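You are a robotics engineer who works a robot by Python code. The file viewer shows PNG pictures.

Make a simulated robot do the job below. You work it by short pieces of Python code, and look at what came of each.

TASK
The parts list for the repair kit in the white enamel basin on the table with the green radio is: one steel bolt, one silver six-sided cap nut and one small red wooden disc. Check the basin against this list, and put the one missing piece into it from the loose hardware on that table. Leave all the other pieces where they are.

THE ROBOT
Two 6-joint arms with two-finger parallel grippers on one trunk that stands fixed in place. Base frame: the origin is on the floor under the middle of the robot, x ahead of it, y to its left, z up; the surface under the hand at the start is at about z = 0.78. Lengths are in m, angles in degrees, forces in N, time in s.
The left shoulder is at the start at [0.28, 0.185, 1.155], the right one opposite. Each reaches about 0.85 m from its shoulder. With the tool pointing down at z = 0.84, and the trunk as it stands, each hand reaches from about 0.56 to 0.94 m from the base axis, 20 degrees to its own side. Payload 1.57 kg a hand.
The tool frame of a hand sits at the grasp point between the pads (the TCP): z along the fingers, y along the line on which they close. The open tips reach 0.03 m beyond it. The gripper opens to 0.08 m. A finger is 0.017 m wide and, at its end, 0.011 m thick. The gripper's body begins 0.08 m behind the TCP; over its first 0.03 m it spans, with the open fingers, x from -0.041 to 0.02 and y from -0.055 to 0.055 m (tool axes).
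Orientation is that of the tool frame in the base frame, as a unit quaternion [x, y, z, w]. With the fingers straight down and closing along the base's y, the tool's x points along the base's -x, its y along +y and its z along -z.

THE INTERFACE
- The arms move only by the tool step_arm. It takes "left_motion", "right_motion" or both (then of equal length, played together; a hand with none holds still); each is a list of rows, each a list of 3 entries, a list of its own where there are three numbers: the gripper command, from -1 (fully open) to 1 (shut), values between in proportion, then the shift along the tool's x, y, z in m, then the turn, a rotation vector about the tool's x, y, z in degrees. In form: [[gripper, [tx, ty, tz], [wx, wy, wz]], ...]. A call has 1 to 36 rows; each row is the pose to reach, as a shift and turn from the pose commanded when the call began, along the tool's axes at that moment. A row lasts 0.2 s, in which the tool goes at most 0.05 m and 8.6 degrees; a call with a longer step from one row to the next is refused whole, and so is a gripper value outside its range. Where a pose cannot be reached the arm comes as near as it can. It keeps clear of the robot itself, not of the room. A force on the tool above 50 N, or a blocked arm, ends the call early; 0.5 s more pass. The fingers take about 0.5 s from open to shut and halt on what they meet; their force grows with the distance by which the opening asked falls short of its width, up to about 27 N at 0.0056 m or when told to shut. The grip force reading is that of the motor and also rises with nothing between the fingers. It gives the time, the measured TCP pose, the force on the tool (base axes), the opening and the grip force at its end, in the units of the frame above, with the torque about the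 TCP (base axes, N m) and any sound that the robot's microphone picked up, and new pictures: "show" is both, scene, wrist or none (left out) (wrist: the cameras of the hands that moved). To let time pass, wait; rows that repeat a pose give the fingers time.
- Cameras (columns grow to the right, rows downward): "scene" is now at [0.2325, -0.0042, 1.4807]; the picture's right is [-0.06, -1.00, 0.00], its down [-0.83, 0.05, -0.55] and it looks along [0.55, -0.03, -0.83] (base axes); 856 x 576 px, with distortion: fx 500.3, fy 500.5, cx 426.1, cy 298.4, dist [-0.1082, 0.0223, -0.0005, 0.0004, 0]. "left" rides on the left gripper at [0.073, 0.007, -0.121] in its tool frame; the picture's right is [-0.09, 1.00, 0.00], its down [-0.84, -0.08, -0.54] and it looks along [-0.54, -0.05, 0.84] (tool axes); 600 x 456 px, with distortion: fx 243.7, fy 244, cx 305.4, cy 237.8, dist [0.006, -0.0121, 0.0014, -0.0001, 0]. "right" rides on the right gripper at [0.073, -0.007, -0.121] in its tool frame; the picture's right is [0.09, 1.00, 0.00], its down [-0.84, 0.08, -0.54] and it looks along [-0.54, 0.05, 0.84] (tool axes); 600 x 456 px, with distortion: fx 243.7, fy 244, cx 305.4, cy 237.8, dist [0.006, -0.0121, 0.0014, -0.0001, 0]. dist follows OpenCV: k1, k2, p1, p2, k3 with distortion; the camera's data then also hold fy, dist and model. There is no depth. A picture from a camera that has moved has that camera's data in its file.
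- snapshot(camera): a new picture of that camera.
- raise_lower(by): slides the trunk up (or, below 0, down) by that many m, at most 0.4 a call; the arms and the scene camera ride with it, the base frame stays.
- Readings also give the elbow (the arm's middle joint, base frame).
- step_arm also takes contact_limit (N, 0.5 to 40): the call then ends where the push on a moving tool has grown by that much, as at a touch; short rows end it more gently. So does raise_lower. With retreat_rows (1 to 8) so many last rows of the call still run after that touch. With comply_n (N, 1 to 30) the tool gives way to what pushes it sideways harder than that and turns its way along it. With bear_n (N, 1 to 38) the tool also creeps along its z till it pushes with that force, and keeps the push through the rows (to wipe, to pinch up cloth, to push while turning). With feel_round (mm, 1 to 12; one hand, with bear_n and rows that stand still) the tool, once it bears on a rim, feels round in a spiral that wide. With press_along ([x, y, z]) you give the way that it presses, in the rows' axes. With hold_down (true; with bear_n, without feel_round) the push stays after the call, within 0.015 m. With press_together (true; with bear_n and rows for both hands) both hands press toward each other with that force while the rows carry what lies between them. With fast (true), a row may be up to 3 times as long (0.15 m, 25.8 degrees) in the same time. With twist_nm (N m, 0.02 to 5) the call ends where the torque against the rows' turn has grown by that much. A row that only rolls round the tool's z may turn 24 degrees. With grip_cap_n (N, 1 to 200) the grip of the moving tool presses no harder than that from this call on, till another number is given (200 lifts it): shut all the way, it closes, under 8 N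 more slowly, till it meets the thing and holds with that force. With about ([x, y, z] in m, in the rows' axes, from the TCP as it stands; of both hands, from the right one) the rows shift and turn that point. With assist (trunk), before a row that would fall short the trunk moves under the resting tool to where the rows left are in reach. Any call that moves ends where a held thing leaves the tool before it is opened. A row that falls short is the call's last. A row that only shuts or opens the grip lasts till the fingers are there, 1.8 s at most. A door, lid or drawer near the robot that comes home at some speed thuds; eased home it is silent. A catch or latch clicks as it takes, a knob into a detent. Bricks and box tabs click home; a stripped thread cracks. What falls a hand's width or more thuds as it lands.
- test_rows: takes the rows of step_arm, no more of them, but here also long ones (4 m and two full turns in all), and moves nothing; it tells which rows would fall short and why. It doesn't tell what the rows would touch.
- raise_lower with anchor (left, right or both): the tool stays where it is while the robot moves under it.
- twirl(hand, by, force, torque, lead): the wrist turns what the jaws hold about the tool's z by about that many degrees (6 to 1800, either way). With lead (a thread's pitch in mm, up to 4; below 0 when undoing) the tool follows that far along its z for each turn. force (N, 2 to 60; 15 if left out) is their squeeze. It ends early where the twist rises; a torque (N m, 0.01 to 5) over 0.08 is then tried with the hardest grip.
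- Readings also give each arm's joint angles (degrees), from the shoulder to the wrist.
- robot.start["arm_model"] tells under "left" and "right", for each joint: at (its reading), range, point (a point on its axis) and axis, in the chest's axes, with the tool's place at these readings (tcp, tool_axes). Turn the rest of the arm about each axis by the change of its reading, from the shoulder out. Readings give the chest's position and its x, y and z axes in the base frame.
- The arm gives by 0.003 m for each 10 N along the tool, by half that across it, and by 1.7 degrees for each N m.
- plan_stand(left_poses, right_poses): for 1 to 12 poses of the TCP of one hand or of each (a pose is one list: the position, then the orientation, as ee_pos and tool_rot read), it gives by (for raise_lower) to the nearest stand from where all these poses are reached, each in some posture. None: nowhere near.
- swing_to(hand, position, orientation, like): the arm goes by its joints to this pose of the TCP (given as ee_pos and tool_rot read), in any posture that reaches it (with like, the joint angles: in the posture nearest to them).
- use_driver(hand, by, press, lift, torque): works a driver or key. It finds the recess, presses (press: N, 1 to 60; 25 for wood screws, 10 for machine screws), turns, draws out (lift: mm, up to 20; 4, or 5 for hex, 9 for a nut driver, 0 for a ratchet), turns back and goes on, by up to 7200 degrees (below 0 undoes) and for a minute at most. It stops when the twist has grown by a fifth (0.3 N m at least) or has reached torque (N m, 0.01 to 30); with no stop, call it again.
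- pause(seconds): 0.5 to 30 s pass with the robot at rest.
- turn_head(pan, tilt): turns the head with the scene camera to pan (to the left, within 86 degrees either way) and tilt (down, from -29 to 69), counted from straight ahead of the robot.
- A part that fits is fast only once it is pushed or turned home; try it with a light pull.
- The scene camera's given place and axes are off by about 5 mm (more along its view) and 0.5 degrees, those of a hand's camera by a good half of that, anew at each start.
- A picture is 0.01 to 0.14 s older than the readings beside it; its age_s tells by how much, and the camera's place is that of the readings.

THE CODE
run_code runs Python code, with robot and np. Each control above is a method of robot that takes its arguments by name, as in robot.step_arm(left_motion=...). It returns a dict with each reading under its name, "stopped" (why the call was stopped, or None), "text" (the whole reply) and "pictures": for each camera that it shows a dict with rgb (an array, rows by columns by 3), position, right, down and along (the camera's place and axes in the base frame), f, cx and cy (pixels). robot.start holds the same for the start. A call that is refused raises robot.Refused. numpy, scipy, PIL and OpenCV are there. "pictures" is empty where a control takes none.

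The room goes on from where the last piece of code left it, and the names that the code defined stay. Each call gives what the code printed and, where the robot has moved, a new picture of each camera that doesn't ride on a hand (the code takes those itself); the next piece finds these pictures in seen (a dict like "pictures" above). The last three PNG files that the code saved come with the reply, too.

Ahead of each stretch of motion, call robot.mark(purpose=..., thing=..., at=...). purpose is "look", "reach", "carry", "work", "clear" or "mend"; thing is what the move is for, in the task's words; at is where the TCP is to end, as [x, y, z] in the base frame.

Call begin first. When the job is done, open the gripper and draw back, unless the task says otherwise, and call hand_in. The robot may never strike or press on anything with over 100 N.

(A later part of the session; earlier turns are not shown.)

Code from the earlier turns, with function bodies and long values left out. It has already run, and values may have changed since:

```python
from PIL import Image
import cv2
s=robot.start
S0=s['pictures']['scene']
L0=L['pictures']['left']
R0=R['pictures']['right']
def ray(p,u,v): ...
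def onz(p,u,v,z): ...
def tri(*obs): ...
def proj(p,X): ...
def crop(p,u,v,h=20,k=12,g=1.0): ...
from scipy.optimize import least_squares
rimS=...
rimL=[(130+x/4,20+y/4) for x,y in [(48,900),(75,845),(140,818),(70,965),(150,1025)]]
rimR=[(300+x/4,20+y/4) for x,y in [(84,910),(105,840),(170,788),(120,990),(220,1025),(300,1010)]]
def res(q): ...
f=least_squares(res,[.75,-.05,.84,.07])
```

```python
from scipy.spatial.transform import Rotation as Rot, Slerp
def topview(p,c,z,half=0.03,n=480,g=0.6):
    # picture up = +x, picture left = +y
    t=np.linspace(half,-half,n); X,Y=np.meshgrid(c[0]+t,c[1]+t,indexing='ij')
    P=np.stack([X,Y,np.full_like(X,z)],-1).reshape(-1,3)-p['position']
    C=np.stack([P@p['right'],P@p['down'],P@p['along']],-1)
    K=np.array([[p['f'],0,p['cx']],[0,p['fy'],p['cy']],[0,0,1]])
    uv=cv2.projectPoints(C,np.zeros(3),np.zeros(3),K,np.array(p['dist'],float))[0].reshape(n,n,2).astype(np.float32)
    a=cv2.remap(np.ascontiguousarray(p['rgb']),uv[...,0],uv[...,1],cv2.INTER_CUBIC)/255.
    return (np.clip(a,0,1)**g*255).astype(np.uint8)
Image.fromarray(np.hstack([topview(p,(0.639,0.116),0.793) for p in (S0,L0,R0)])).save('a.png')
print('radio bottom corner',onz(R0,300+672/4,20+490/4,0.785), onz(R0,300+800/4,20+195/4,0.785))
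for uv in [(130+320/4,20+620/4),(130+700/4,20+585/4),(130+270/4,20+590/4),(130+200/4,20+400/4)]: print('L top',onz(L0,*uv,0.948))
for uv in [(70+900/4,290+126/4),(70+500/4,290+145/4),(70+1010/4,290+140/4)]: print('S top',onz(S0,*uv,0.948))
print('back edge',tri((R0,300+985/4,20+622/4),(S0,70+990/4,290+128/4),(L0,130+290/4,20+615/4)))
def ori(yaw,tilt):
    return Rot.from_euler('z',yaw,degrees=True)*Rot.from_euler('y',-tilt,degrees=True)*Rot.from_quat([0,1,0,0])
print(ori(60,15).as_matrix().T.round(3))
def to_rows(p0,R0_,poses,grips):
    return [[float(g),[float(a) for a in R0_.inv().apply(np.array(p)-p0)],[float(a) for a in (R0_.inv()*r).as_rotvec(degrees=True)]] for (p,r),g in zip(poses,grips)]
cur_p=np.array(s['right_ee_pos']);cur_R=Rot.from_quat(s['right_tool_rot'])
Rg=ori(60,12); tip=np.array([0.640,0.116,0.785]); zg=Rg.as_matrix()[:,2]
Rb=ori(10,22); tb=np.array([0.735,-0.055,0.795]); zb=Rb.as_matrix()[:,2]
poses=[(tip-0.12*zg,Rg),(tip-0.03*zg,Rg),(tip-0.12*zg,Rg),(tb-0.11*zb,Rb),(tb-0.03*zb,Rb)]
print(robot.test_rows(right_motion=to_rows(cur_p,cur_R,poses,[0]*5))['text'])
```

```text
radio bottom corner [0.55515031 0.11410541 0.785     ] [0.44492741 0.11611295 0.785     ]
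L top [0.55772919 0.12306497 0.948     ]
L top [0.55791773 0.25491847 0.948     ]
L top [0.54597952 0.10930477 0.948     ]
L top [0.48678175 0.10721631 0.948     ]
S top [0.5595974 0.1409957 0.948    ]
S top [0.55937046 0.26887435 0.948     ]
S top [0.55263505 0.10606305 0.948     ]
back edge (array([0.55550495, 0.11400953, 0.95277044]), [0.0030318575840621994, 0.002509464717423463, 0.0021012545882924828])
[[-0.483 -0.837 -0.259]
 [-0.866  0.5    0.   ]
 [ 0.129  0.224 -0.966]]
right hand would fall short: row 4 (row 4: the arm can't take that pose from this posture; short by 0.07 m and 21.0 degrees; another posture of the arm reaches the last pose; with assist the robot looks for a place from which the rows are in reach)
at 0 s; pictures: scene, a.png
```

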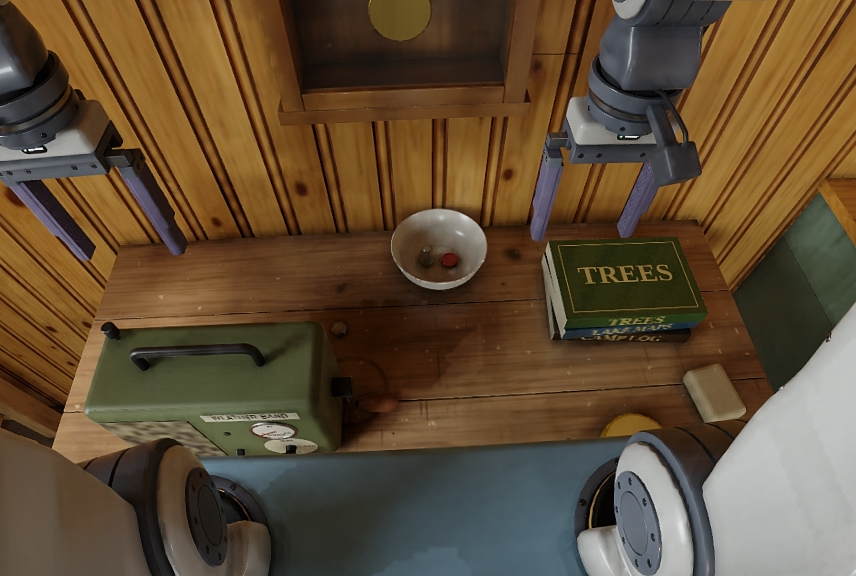

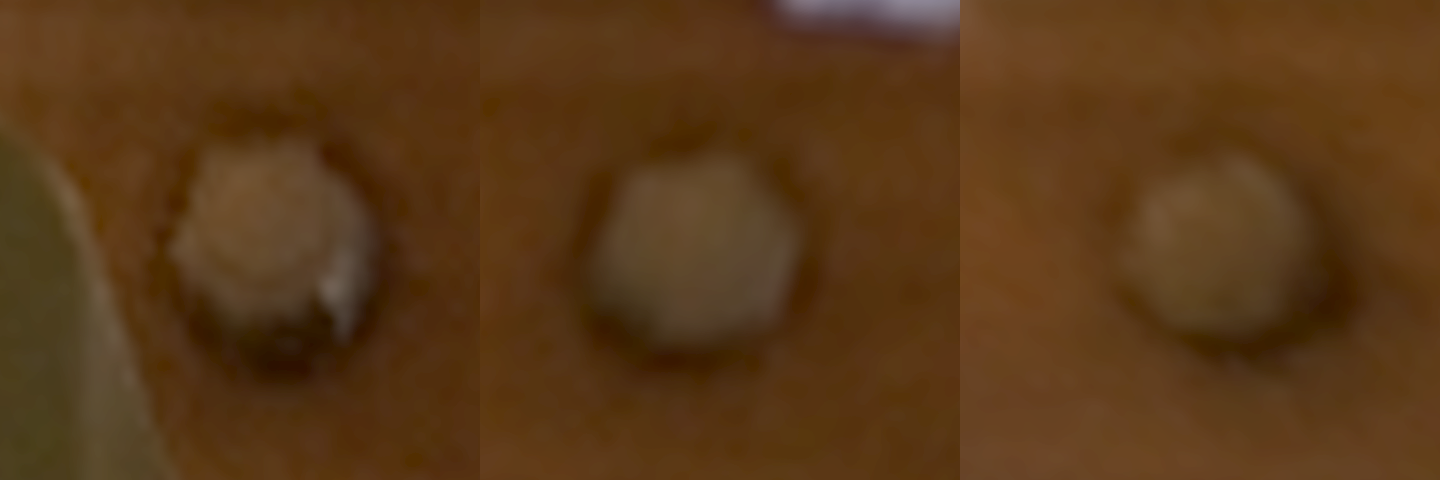

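```python
AM=s['arm_model']; chest=np.array(s['chest position'])
def fk(hand,q,ch=chest):
    m=AM[hand]; T=np.eye(4); pts=[]
    for i in range(7):
        a=np.array(m['axis'][i]); p=np.array(m['point'][i])
        pts.append(T[:3,:3]@p+T[:3,3]+ch)
        if np.linalg.norm(a)<.5: continue
        Rm=Rot.from_rotvec(a/np.linalg.norm(a)*np.radians(q[i]-m['at'][i])).as_matrix()
        Ti=np.eye(4);Ti[:3,:3]=Rm;Ti[:3,3]=p-Rm@p;T=T@Ti
    return T[:3,:3]@np.array(m['tcp'])+T[:3,3]+ch, Rot.from_matrix(T[:3,:3]@np.array(m['tool_axes']).T), np.array(pts)
def ik(hand,p,R_,q0,ch=chest):
    def r(q):
        a,b,_=fk(hand,q,ch); return np.r_[(a-p)*5,(b*R_.inv()).as_rotvec(),1e-6*(q-q0)]
    f=least_squares(r,np.array(q0,float)); return f.x
for hand in ('right','left'):
    q0=np.array(AM[hand]['at'])
    for name,t,yaw,tilt in [('grasp',tip,41,0),('hover',tip+[0,0,.08],41,0),('over',tb+[0,0,.07],10,15),('put',tb,10,15),('over',tb+[0,0,.07],10,20),('put',tb,10,20),('put',tb,10,10),('put',tb,10,0)]:
        R_=ori(yaw,tilt); p=t-0.03*R_.as_matrix()[:,2]; q=ik(hand,p,R_,q0)
        print(hand,name,yaw,tilt,q.round(0),'wrist',fk(hand,q)[2][5].round(3),'elbow',fk(hand,q)[2][3].round(3))
```

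```text
right grasp 41 0 [-40.  61.   0.  92.   0.  27.  -1.] wrist [0.64  0.116 1.04 ] elbow [0.514 0.011 1.283]
right hover 41 0 [-40.  50.   0.  95.   0.  35.  -1.] wrist [0.64  0.116 1.12 ] elbow [ 0.49  -0.009  1.34 ]
right over 10 15 [-17.  45.   0. 111. -11.   9.  18.] wrist [ 0.67  -0.066  1.111] elbow [ 0.526 -0.11   1.363]
right put 10 15 [-17.  56.   0. 108. -51.   2.  57.] wrist [ 0.67  -0.066  1.041] elbow [ 0.559 -0.1    1.311]
right over 10 20 [-17.  44.  -0. 116.  91.  -2. -84.] wrist [ 0.649 -0.07   1.105] elbow [ 0.522 -0.109  1.367]
right put 10 20 [-17.  55.  -0. 112.  18.  -8. -11.] wrist [ 0.649 -0.07   1.035] elbow [ 0.558 -0.099  1.312]
right put 10 10 [-17.  57.  -0. 103.  -6.  11.  12.] wrist [ 0.691 -0.063  1.046] elbow [ 0.562 -0.101  1.307]
right put 10 0 [-16.  60.  -0.  91.   0.  29.   6.] wrist [ 0.735 -0.055  1.05 ] elbow [ 0.571 -0.102  1.289]
left grasp 41 0 [-11.  53.  -0. 117.   0.   9.  52.] wrist [0.64  0.116 1.04 ] elbow [0.56  0.131 1.322]
left hover 41 0 [-11.  40.   0. 121.   0.  19.  52.] wrist [0.64  0.116 1.12 ] elbow [0.514 0.14  1.384]
left over 10 15 [-33.  50.  -0.  97. -26.  24.  66.] wrist [ 0.67  -0.066  1.111] elbow [0.512 0.036 1.337]
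left put 10 15 [ -33.   60.    0.   93.  146.  -18. -105.] wrist [ 0.67  -0.066  1.041] elbow [0.535 0.021 1.287]
left over 10 20 [-35.  50.  -0. 101. -43.  20.  84.] wrist [ 0.649 -0.07   1.105] elbow [0.505 0.029 1.34 ]
left put 10 20 [-35.  60.  -0.  97. 121. -16. -79.] wrist [ 0.649 -0.07   1.035] elbow [0.528 0.013 1.289]
left put 10 10 [-31.  61.   0.  89. -17.  23.  56.] wrist [ 0.691 -0.063  1.046] elbow [0.541 0.028 1.282]
left put 10 0 [-28.  65.  -0.  79.   0.  37.  38.] wrist [ 0.735 -0.055  1.05 ] elbow [0.556 0.039 1.263]
at 0 s; pictures: none, as the robot has not moved
```

```python
def bez(pts,t):
    pts=[np.array(p,float) for p in pts]
    while len(pts)>1: pts=[a*(1-t)+b*t for a,b in zip(pts[:-1],pts[1:])]
    return pts[0]
def path(pts,Ra,Rb_,n,ga,gb):
    ts=np.linspace(0,1,400); P=np.array([bez(pts,t) for t in ts]); d=np.r_[0,np.cumsum(np.linalg.norm(np.diff(P,axis=0),axis=1))]
    sl=Slerp([0,1],Rot.concatenate([Ra,Rb_])); poses=[];gr=[]
    for i in range(1,n+1):
        e=float(np.clip(0.5-0.5*np.cos(np.pi*i/n),0,1))
        poses.append((bez(pts,np.interp(e*d[-1],d,ts)),sl(e))); gr.append(ga+(gb-ga)*e)
    return poses,gr
def gcmd(w): return 1-2*w/0.08
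hover=np.array([0.640,0.116,0.895]); Rg=ori(41,0)
poses,gr=path([cur_p,(0.632,0.095,1.03),hover],cur_R,Rg,14,-1,gcmd(0.046))
rows=to_rows(cur_p,cur_R,poses,gr)
t=robot.test_rows(right_motion=rows)['text'];print(t)
if 'fall short' not in t or 'no' in t.lower()[:10]:
    robot.mark(purpose='reach',thing='silver six-sided cap nut',at=hover.tolist())
    r1=robot.step_arm(right_motion=rows,show='both');print(r1['text'])
    cur_p,cur_R=hover,Rg
    R1=r1['pictures']['right']
    Image.fromarray(R1['rgb']).resize((1200,912),Image.BICUBIC).save('a.png')
    u,v=proj(R1,(0.762,-0.055,0.80)).astype(int); u2,v2=proj(R1,(0.640,0.116,0.79)).astype(int)
    Image.fromarray(np.hstack([crop(R1,u,v,60,6,.7),crop(R1,u2,v2,30,12,.6)])).save('b.png')
```

```text
every row is in reach
time_s: 3.9
left_ee_pos: [0.5344, 0.2591, 1.157]
left_tool_rot: [0.0, 1.0, 0.0, -0.001]
left_contact_force: [-0.6, 0.7, 0.3]
left_ft_torque: [-0.01, 0.03, -0.02]
left_opening: 0.0798
left_finger_force: 0.0
left_joint angles: [16.0, -7.8, 0.0, 125.4, 0.0, 62.4, -16.1]
left_elbow: [0.2715, 0.1808, 1.4843]
right_ee_pos: [0.6417, 0.1162, 0.8942]
right_tool_rot: [-0.35, 0.937, 0.001, -0.002]
right_contact_force: [0.6, 0.7, -0.2]
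right_ft_torque: [-0.01, -0.01, 0.02]
right_opening: 0.0462
right_finger_force: 0.1
right_joint angles: [-39.9, 50.2, 0.0, 95.0, 0.4, 35.1, -1.4]
right_elbow: [0.4923, -0.0064, 1.3392]
right joints allow a turn about the tool's z of: [170.0, -170.0]
trunk travel left (down, up): [-0.75, 0.24]
chest position: [0.2801, 0.0004, 1.1548]
chest axes: [[1.0, 0.0, -0.0001], [0.0, 1.0, 0.0], [0.0001, 0.0, 1.0]]
head pan, tilt: [-3.3, 56.5]
at 4 s; pictures: scene, a.png, b.png
```

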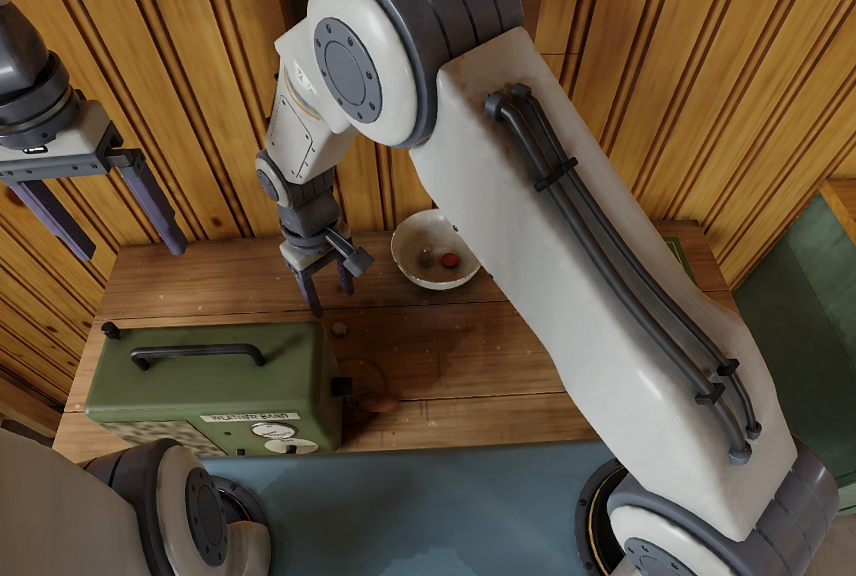

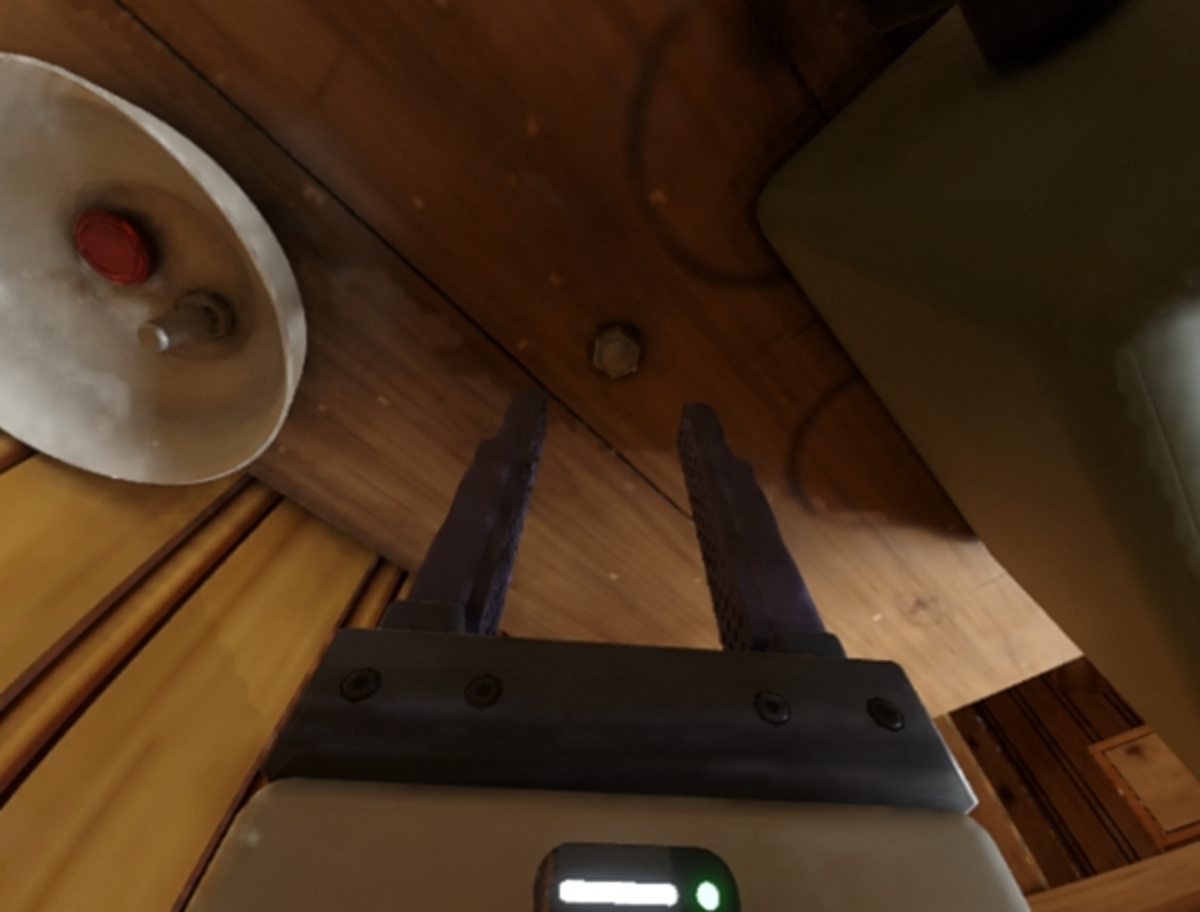

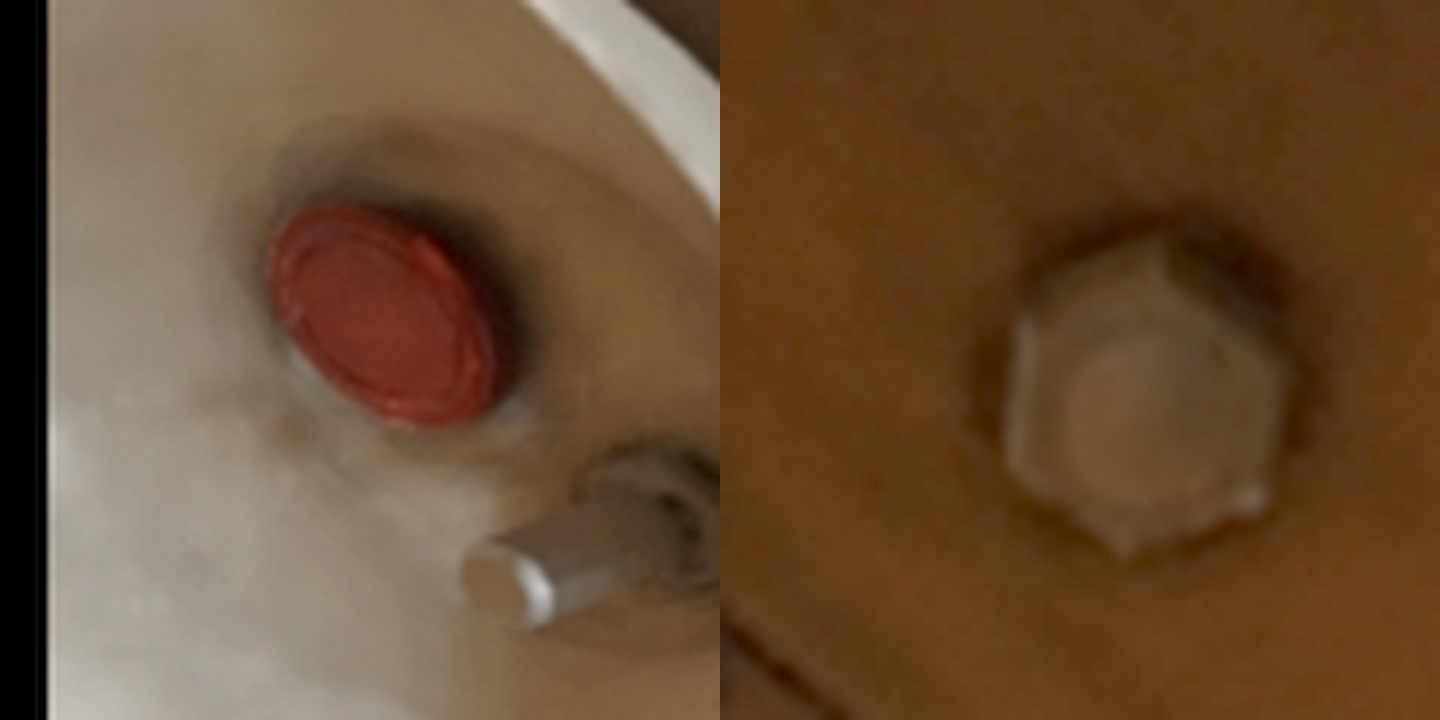

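```python
u0,v0=u2-30,v2-30
V=[(1165,280),(1288,370),(1265,505),(1125,555),(1010,470),(1024,325)]
Vp=[(u0+(x-720)/12-.5,v0+y/12-.5) for x,y in V]
for z in (0.788,0.792,0.796):
    P=np.array([onz(R1,a,b,z) for a,b in Vp]); c=P.mean(0)
    print(z,c.round(4),np.linalg.norm(P-c,axis=1).round(4),np.degrees(np.arctan2(*(P-c)[:,[1,0]].T)).round(0))
cu=np.mean(Vp,0)
print('nut top',tri((R1,*cu),(R0,450.9,188.2),(L0,244.3,188.2)), tri((R1,*cu),(R0,450.9,188.2)))
# table specks
sp=[((R1,329,98.3),(R0,300+574/4-.5,20+542/4-.5),(S0,290+428/6-.5,290+434/6-.5)),((R1,266,62),(R0,300+447/4-.5,20+576/4-.5),(S0,290+636/6-.5,290+354/6-.5))]
for o in sp: print('speck',tri(*o),tri(*o[:2]))
print('disc',tri((R1,55,123.5),(R0,347.3,233.5),(S0,449.5,259),(L0,179.3,244)))
print('bolt tip',tri((R1,76,168),(S0,426.5,248.5)))
# finger check
tcp=np.array(r1['right_ee_pos']);Rm=Rot.from_quat(r1['right_tool_rot'])
img=cv2.resize(R1['rgb'],(1800,1368),interpolation=cv2.INTER_CUBIC); img=((img/255.)**.6*255).astype(np.uint8)
for sy in (-1,1):
    for sx in (-1,1):
        a=(proj(R1,tcp+Rm.apply([sx*0.0085,sy*0.0231,0.03]))+.5)*3
        cv2.circle(img,(int(a[0]),int(a[1])),3,(0,255,0),-1)
a=(proj(R1,[tcp[0],tcp[1],0.792])+.5)*3; cv2.circle(img,(int(a[0]),int(a[1])),3,(255,0,0),-1)
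Image.fromarray(img[400:800,680:1180]).resize((1250,1000)).save('a.png')
Image.fromarray(np.hstack([topview(R1,(0.762,-0.055),0.788,0.06,720,.8),topview(S0,(0.762,-0.055),0.788,0.06,720,.8)])).save('b.png')
rim1=[(x/2,y/2) for x,y in [(0,53),(90,95),(180,168),(250,255),(283,350),(270,440),(200,482),(100,472),(0,428)]]
def res(q):
    return [np.hypot(*(onz(p,u,v,q[2])[:2]-q[:2]))-q[3] for p,pts in ((R1,rim1),(R0,rimR),(L0,rimL)) for u,v in pts]
print(least_squares(res,[.75,-.05,.84,.07]).x)
```

```text
0.788 [0.6401 0.1223 0.788 ] [0.0111 0.0118 0.0119 0.0114 0.0116 0.0122] [-141.  156.  100.   38.  -23.  -82.]
0.792 [0.6392 0.1212 0.792 ] [0.0109 0.0116 0.0117 0.0112 0.0114 0.012 ] [-141.  156.  100.   38.  -23.  -82.]
0.796 [0.6383 0.1202 0.796 ] [0.0107 0.0114 0.0115 0.011  0.0112 0.0118] [-141.  156.  100.   38.  -23.  -82.]
nut top (array([0.63956999, 0.11904138, 0.78800704]), [0.0030219623982799893, 0.0019288521977001713, 0.0013918820506376329]) (array([0.64328932, 0.12528586, 0.77521782]), [0.0004828858231196098, 0.00048288582311943335])
speck (array([0.58257541, 0.08200318, 0.77985532]), [0.0051987665291466, 0.0012528505121024685, 0.00480823187185526]) (array([0.58291907, 0.08793201, 0.76880566]), [0.0007982852473115721, 0.0007982852473115081])
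speck (array([0.603184  , 0.02861065, 0.77757732]), [0.0054835653796851515, 0.0007114998497514075, 0.0060293372733538075]) (array([0.60338932, 0.03271334, 0.77021113]), [0.001071794968951833, 0.0010717949689518652])
disc (array([ 0.76302556, -0.06846218,  0.79031655]), [0.00651579165942109, 0.004489540857351637, 0.00867385714687244, 0.0017902926958040335])
bolt tip (array([ 0.79893649, -0.03796742,  0.7812074 ]), [0.0026903691120752178, 0.0026903691120752225])
[ 0.76164369 -0.04665407  0.83521835  0.07925284]
at 4 s; pictures: a.png, b.png
```

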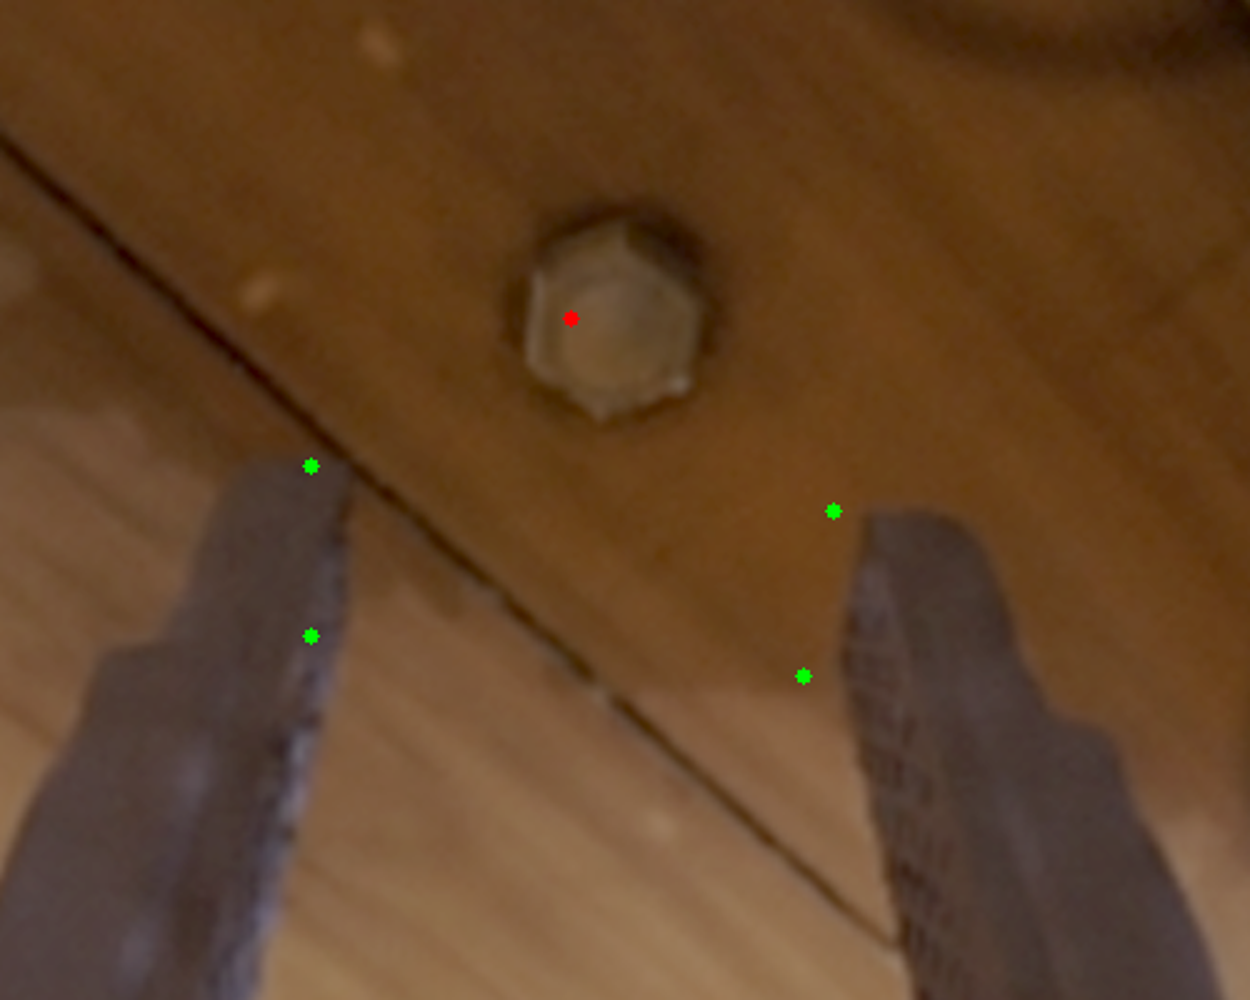

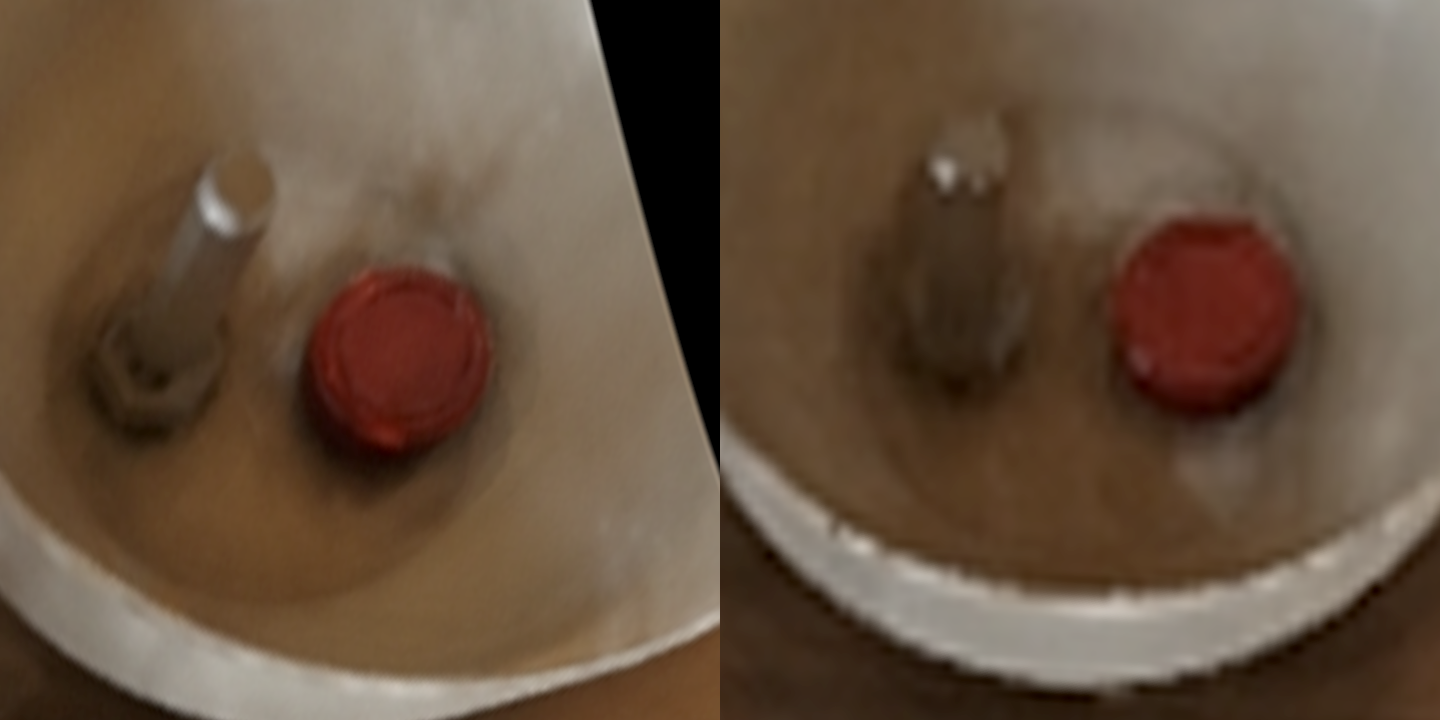

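```python
def gray_top(p,c,z,half,n):
    a=topview(p,c,z,half,n,0.6).astype(np.float32).mean(-1)
    return a
cams={'S':S0,'L':L0,'R0':R0,'R1':R1}
tv=[topview(p,(0.60,0.0),0.78,0.2,700,.6) for p in cams.values()]
Image.fromarray(np.vstack([np.hstack(tv[:2]),np.hstack(tv[2:])])).save('a.png')
```

```text
at 4 s; pictures: a.png
```

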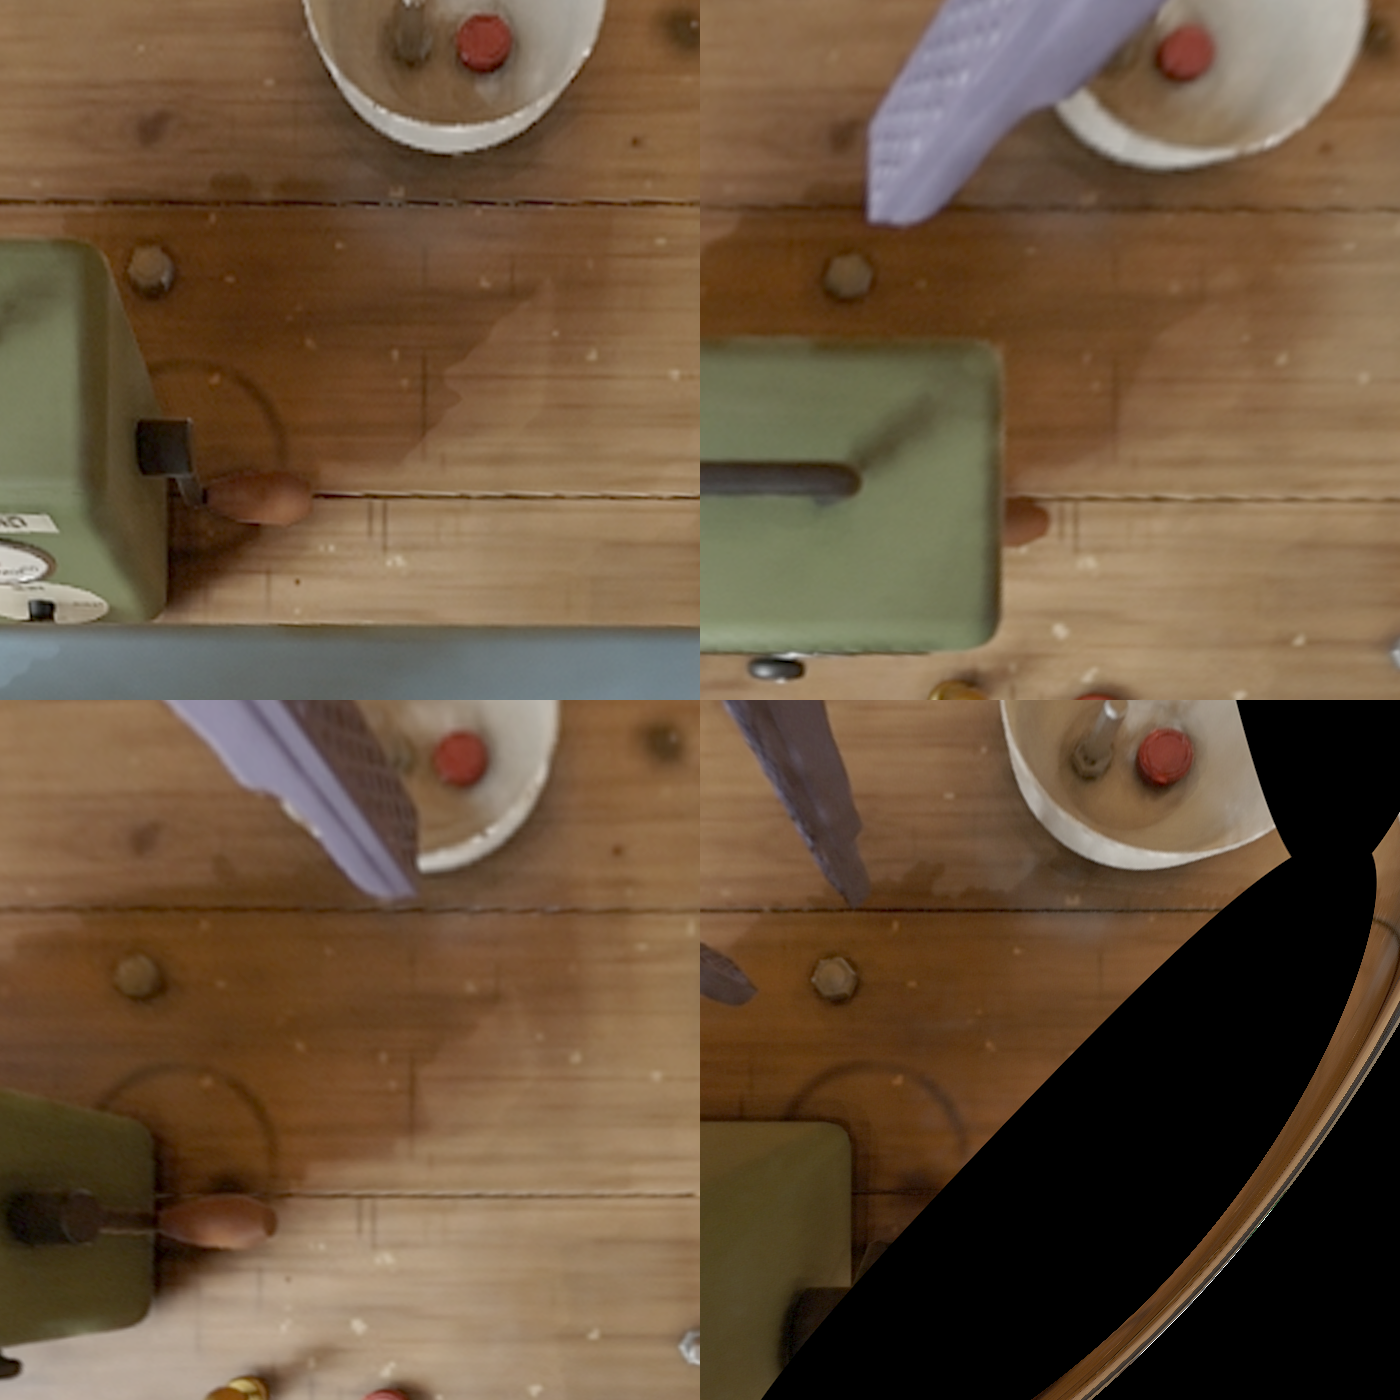

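```python
off={'S':(0,0),'L':(700,0),'R0':(0,700),'R1':(700,700)}
feats=[
 {'S':(215,378),'R0':(202,1082),'R1':(898,1080)},
 {'S':(309,341),'R0':(296,1046),'R1':(991,1043)},
 {'S':(229,278),'L':(926,283),'R0':(216,985),'R1':(912,985)},
 {'S':(214,220),'R0':(202,928),'R1':(899,928)},
 {'S':(341,243),'R0':(328,950),'R1':(1025,949)},
 {'S':(395,353),'L':(1088,358),'R0':(383,1057)},
 {'S':(591,355),'L':(1280,359),'R0':(575,1058)},
 {'S':(676,373),'L':(1365,378),'R0':(660,1077)},
 {'S':(635,141),'L':(1325,147),'R0':(617,850)},
 {'S':(395,561),'L':(1086,562),'R0':(384,1259)},
 {'L':(1060,631),'R0':(360,1326)},
 {'L':(1298,640),'R0':(594,1334)},
 {'S':(661,241),'L':(1349,246),'R0':(643,947)},
]
def tv2uv(n,xy):
    x,y=xy[0]-off[n][0],xy[1]-off[n][1]
    return proj(cams[n],(0.8-y*0.4/699,0.2-x*0.4/699,0.78))
obs=[{n:tv2uv(n,xy) for n,xy in f.items()} for f in feats]
def adj(p,e):
    M=np.array([p['right'],p['down'],p['along']]).T
    M2=M@Rot.from_rotvec(e[3:],degrees=True).as_matrix()
    q=dict(p);q['position']=p['position']+M@e[:3];q['right'],q['down'],q['along']=M2.T;return q
fing=[(tcp+Rm.apply([0.0085,-0.0231,0.03]),((680+350/2.5)/3-.5,(400+465/2.5)/3-.5)),(tcp+Rm.apply([0.0085,0.0231,0.03]),((680+868/2.5)/3-.5,(400+512/2.5)/3-.5))]
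def allc(x): return {'S':adj(S0,x[0:6]),'L':adj(L0,x[6:12]),'R0':adj(R0,x[12:18]),'R1':adj(R1,x[12:18])}
def res(x):
    c=allc(x); z=x[18]; r=[]
    for i,o in enumerate(obs):
        X=[x[19+2*i],x[20+2*i],z]
        for n,uv in o.items(): r+=list((proj(c[n],X)-uv)/0.6)
    for X,uv in fing: r+=list((proj(c['R1'],X)-uv)/1.0)
    r+=list(x[0:3]/.005)+list(x[3:6]/.5)+list(x[6:9]/.003)+list(x[9:12]/.3)+list(x[12:15]/.003)+list(x[15:18]/.3)
    return r
x0=np.r_[np.zeros(18),0.78,np.concatenate([onz(R0,*o['R0'],0.78)[:2] for o in obs])]
f=least_squares(res,x0,x_scale=np.r_[np.tile([.003]*3+[.3]*3,3),np.full(len(x0)-18,.003)])
xx=f.x;print(xx[:18].reshape(3,6).round(4),'table z',xx[18],np.sqrt(np.linalg.inv(f.jac.T@f.jac)[18,18]),f.cost)
C=allc(xx)
print('nut top',tri((C['R1'],*cu),(C['R0'],450.9,188.2),(C['L'],244.3,188.2)))
print(onz(C['R1'],*cu,xx[18]+0.01))
print('disc',tri((C['R1'],55,123.5),(C['R0'],347.3,233.5),(C['S'],449.5,259),(C['L'],179.3,244)))
print('bolt base',onz(C['R1'],*proj(R1,(0.762-0.002,-0.055+0.034,0.788)),xx[18]+0.009),'tip',tri((C['R1'],76,168),(C['S'],426,246.5)))
def res2(q):
    return [np.hypot(*(onz(p,u,v,q[2])[:2]-q[:2]))-q[3] for p,pts in ((C['R1'],rim1),(C['R0'],rimR),(C['L'],rimL),(C['S'],rimS)) for u,v in pts]
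g=least_squares(res2,[.75,-.05,.84,.07]);print('rim',g.x,np.abs(g.fun).max())
```

```text
[[-0.0025 -0.001   0.0038 -0.277  -0.2894  0.0401]
 [ 0.0023  0.0003  0.0015  0.0392  0.1337 -0.0798]
 [-0.0027  0.     -0.0021 -0.0997 -0.152   0.2045]] table z 0.775453134472802 0.003029211216006494 14.222155938437295
nut top (array([0.64329341, 0.12004613, 0.78126866]), [0.0015901041237872037, 0.0010352114123260423, 0.0010652017710628934])
[0.64272357 0.1206001  0.78545313]
disc (array([ 0.76571126, -0.06811449,  0.78669486]), [0.0008088782238551615, 0.0021770440718402056, 0.0018008810149760766, 0.00035941419878957374])
bolt base [ 0.76521846 -0.02629427  0.78445313] tip (array([ 0.77503836, -0.02893143,  0.81113096]), [0.002490771964474868, 0.002490771964474783])
rim [ 0.76775411 -0.04922596  0.82970927  0.07995988] 0.0022583362114551725
at 4 s; pictures: none, as the robot has not moved
```

```python
Rg2=ori(39,0); pre=np.array([0.6415,0.1195,0.821])
poses,gr=path([cur_p,(0.6415,0.1195,0.86),pre],cur_R,Rg2,6,gcmd(0.046),gcmd(0.04))
robot.mark(purpose='reach',thing='silver six-sided cap nut',at=[0.6415,0.1195,0.8075])
r2=robot.step_arm(right_motion=to_rows(cur_p,cur_R,poses,gr),show='wrist');print(r2['text'])
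cur_p,cur_R=pre,Rg2
R2=r2['pictures']['right']; C2=adj(R2,xx[12:18])
Image.fromarray(R2['rgb']).resize((1200,912),Image.BICUBIC).save('a.png')
Image.fromarray(np.hstack([topview(p,(0.62,0.08),0.7755,0.07,700,.6) for p in (C['R1'],C2)])).save('b.png')
```

```text
time_s: 5.7
left_ee_pos: [0.5344, 0.2591, 1.1571]
left_tool_rot: [0.0, 1.0, 0.0, -0.001]
left_contact_force: [-0.2, 0.3, 0.6]
left_ft_torque: [0.02, -0.02, 0.01]
left_opening: 0.0798
left_finger_force: 0.0
left_joint angles: [16.0, -7.8, 0.0, 125.4, 0.0, 62.4, -16.1]
left_elbow: [0.2715, 0.1808, 1.4843]
right_ee_pos: [0.6411, 0.1212, 0.821]
right_tool_rot: [-0.336, 0.942, -0.001, 0.0]
right_contact_force: [0.9, -0.7, -0.5]
right_ft_torque: [-0.01, -0.01, 0.01]
right_opening: 0.0403
right_finger_force: 0.1
right_joint angles: [-40.2, 60.7, 0.0, 90.8, -0.2, 28.6, 1.2]
right_elbow: [0.5131, 0.008, 1.2852]
right joints allow a turn about the tool's z of: [170.0, -170.0]
trunk travel left (down, up): [-0.75, 0.24]
chest position: [0.2801, 0.0004, 1.1548]
chest axes: [[1.0, 0.0, -0.0001], [0.0, 1.0, 0.0], [0.0001, 0.0, 1.0]]
head pan, tilt: [-3.3, 56.5]
at 6 s; pictures: scene, a.png, b.png
```

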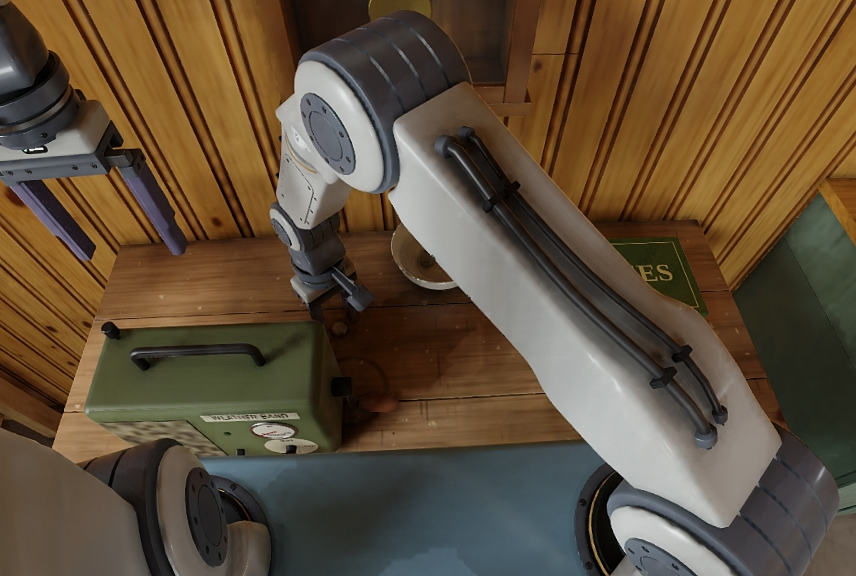

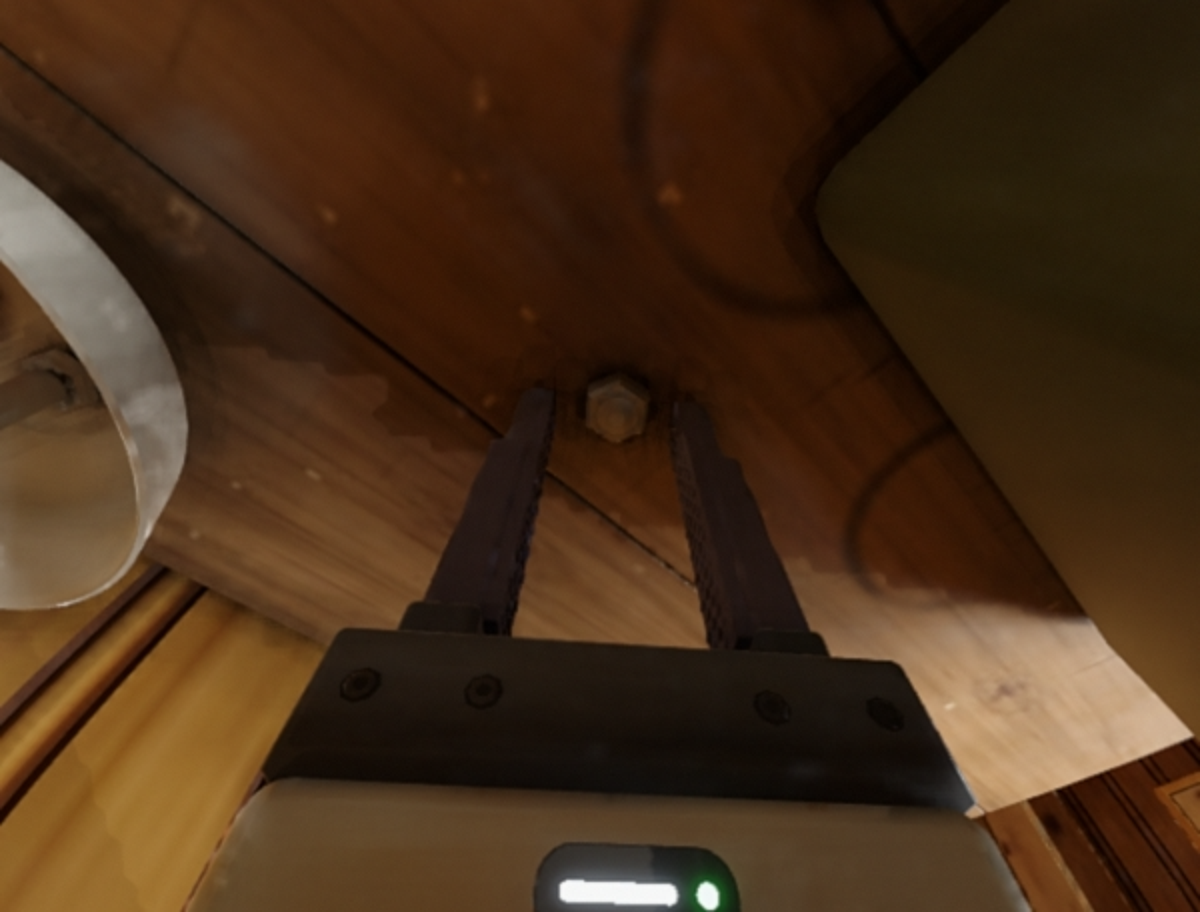

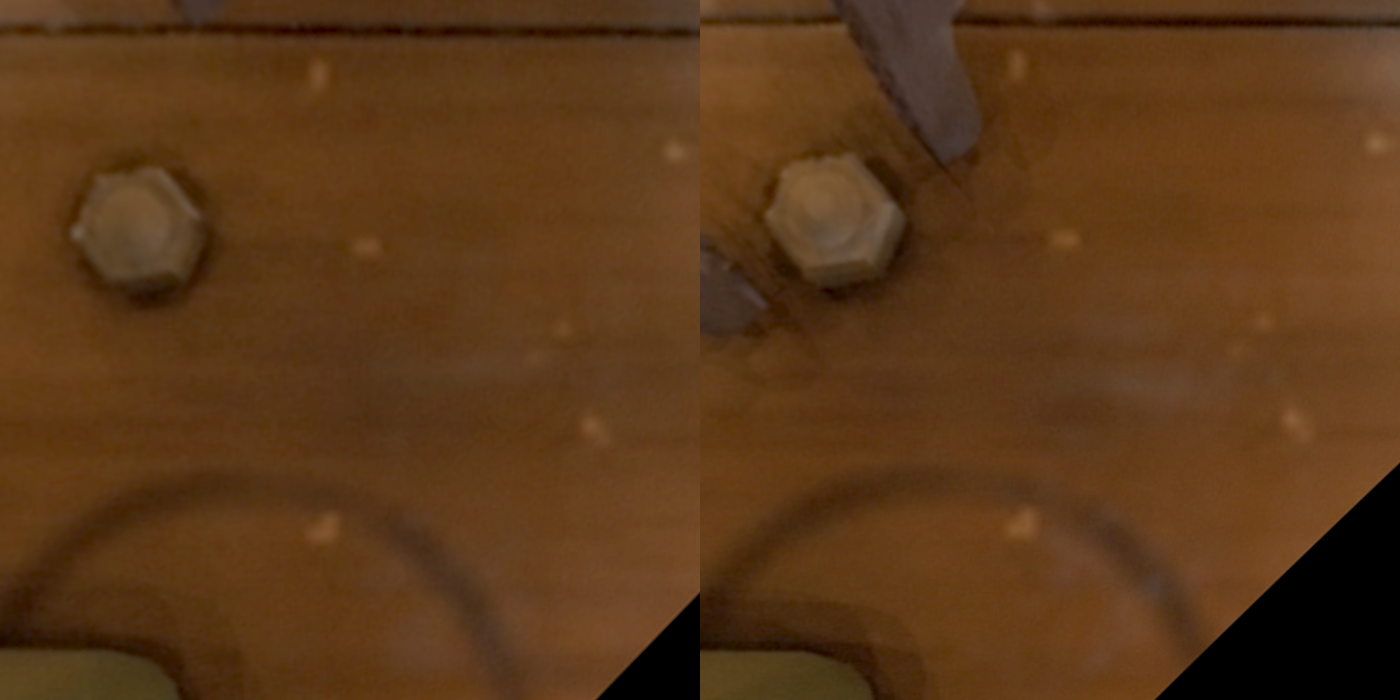

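```python
tcp2=np.array(r2['right_ee_pos']);Rm2=Rot.from_quat(r2['right_tool_rot'])
print(R2['position'],C2['position'],Rm2.inv().apply(R2['position']-tcp2),Rm.inv().apply(R1['position']-tcp))
def t2(p,x,y): return proj(p,(0.69-y*.14/699,0.15-x*.14/699,0.7755))
for a,b in [((318,75),(317,65)),((323,528),(321,523)),((367,247),(364,239)),((677,152),(677,144)),((595,430),(596,423)),((138,225),(130,212))]:
    print(tri((C['R1'],*t2(C['R1'],*a)),(C2,*t2(C2,*b))))
for xy in [(247,163),(68,305),(130,212)]:
    print(Rm2.inv().apply(onz(C2,*t2(C2,*xy),0.791)-tcp2))
Image.fromarray(crop(R2,307,205,50,10,.5)).save('a.png')
```

```text
[0.5904 0.0701 0.9422] [0.59148642 0.06738296 0.94397578] [ 0.07167584 -0.00770728 -0.12113757] [ 0.073329   -0.00432941 -0.11989197]
(array([0.67051552, 0.08503342, 0.78824628]), [1.9446674091807567e-05, 1.94466740917262e-05])
(array([0.58413766, 0.08744661, 0.75649249]), [0.0005188739592203361, 0.0005188739592202016])
(array([0.637073  , 0.07580016, 0.79228783]), [0.00031836539970416856, 0.0003183653997041417])
(array([0.65798521, 0.01614168, 0.78227931]), [0.0005360656913129002, 0.0005360656913128074])
(array([0.60412609, 0.03188601, 0.78216901]), [0.0006369638337066719, 0.0006369638337066411])
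(array([0.64005364, 0.11664617, 0.79768515]), [0.00017773787316615515, 0.00017773787316615824])
[ 0.00710334 -0.02476858  0.03005148]
[0.00649614 0.01677905 0.02997282]
[ 0.00053679 -0.00265476  0.03000542]
at 6 s; pictures: a.png
```

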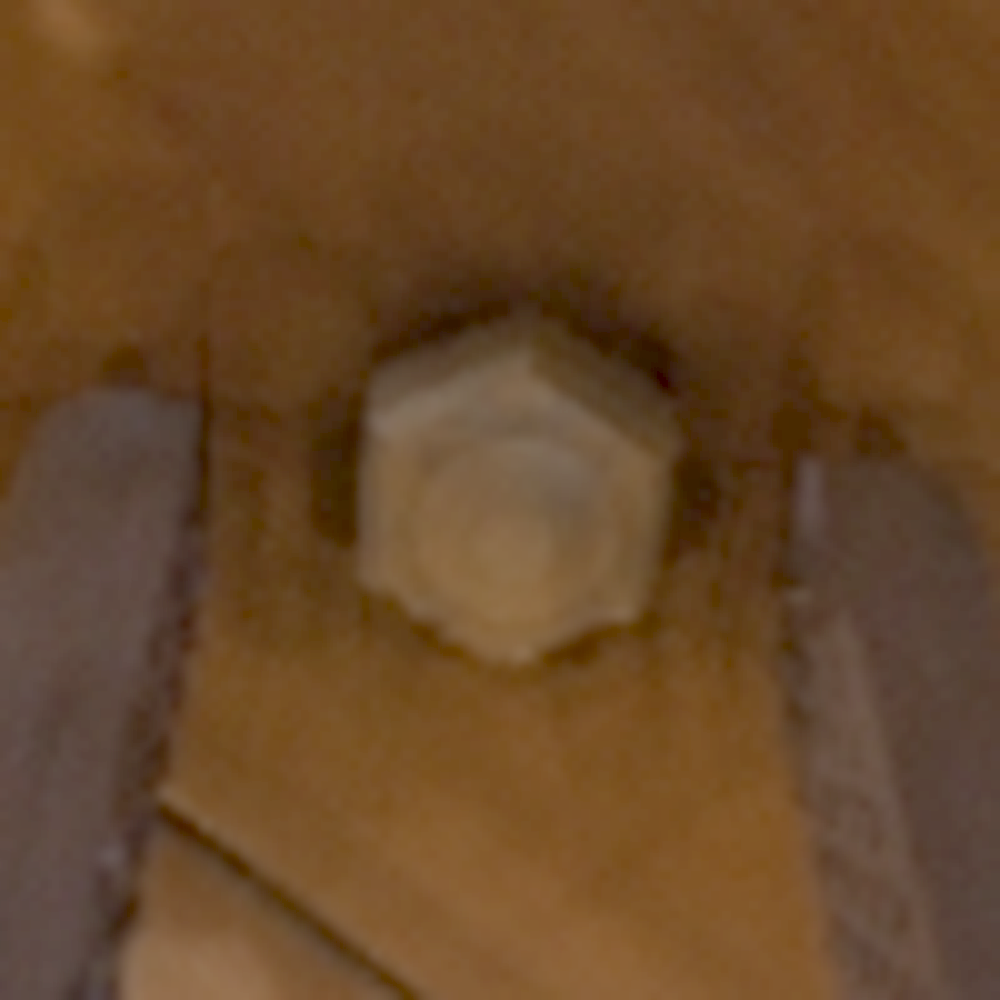

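```python
g0=gcmd(0.04)
robot.mark(purpose='reach',thing='silver six-sided cap nut',at=[0.641,0.120,0.810])
r3=robot.step_arm(right_motion=[[g0,[0,0.0004,0.004],[0,0,0]],[g0,[0,0.0008,0.008],[0,0,0]],[g0,[0,0.001,0.011],[0,0,0]]],contact_limit=3)
print(r3['stopped'],r3['right_ee_pos'],r3['right_contact_force'])
dz=-0.001 if r3['stopped'] else 0
r4=robot.step_arm(right_motion=[[0.5,[0,0,dz],[0,0,0]],[1,[0,0,dz],[0,0,0]]],grip_cap_n=18,show='wrist');print(r4['text'])
Image.fromarray(crop(r4['pictures']['right'],307,205,50,10,.5)).save('a.png')
```

```text
None [0.641, 0.1211, 0.8108] [-1.5, -0.7, 0.6]
time_s: 8.0
left_ee_pos: [0.5344, 0.2591, 1.1571]
left_tool_rot: [0.0, 1.0, 0.0, -0.001]
left_contact_force: [0.2, 0.1, -0.5]
left_mean force: [0.22, 0.06, 0.08]
left_ft_torque: [0.0, -0.03, -0.01]
left_opening: 0.0798
left_finger_force: 0.2
left_joint angles: [16.0, -7.8, 0.0, 125.4, 0.0, 62.4, -16.1]
left_elbow: [0.2715, 0.1808, 1.4843]
right_ee_pos: [0.6413, 0.1213, 0.8107]
right_tool_rot: [-0.336, 0.942, -0.001, -0.002]
right_contact_force: [-0.2, 0.2, 1.0]
right_mean force: [-0.38, -0.28, 0.69]
right_ft_torque: [-0.01, 0.02, 0.01]
right_opening: 0.0226
right_finger_force: 16.1
right_joint angles: [-40.3, 62.2, 0.0, 90.1, 0.0, 27.8, 1.1]
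right_elbow: [0.5127, 0.0142, 1.2767]
right joints allow a turn about the tool's z of: [170.0, -170.0]
trunk travel left (down, up): [-0.75, 0.24]
chest position: [0.2801, 0.0004, 1.1548]
chest axes: [[1.0, 0.0, -0.0001], [0.0, 1.0, -0.0001], [0.0001, 0.0001, 1.0]]
head pan, tilt: [-3.3, 56.5]
at 8 s; pictures: scene, a.png
```

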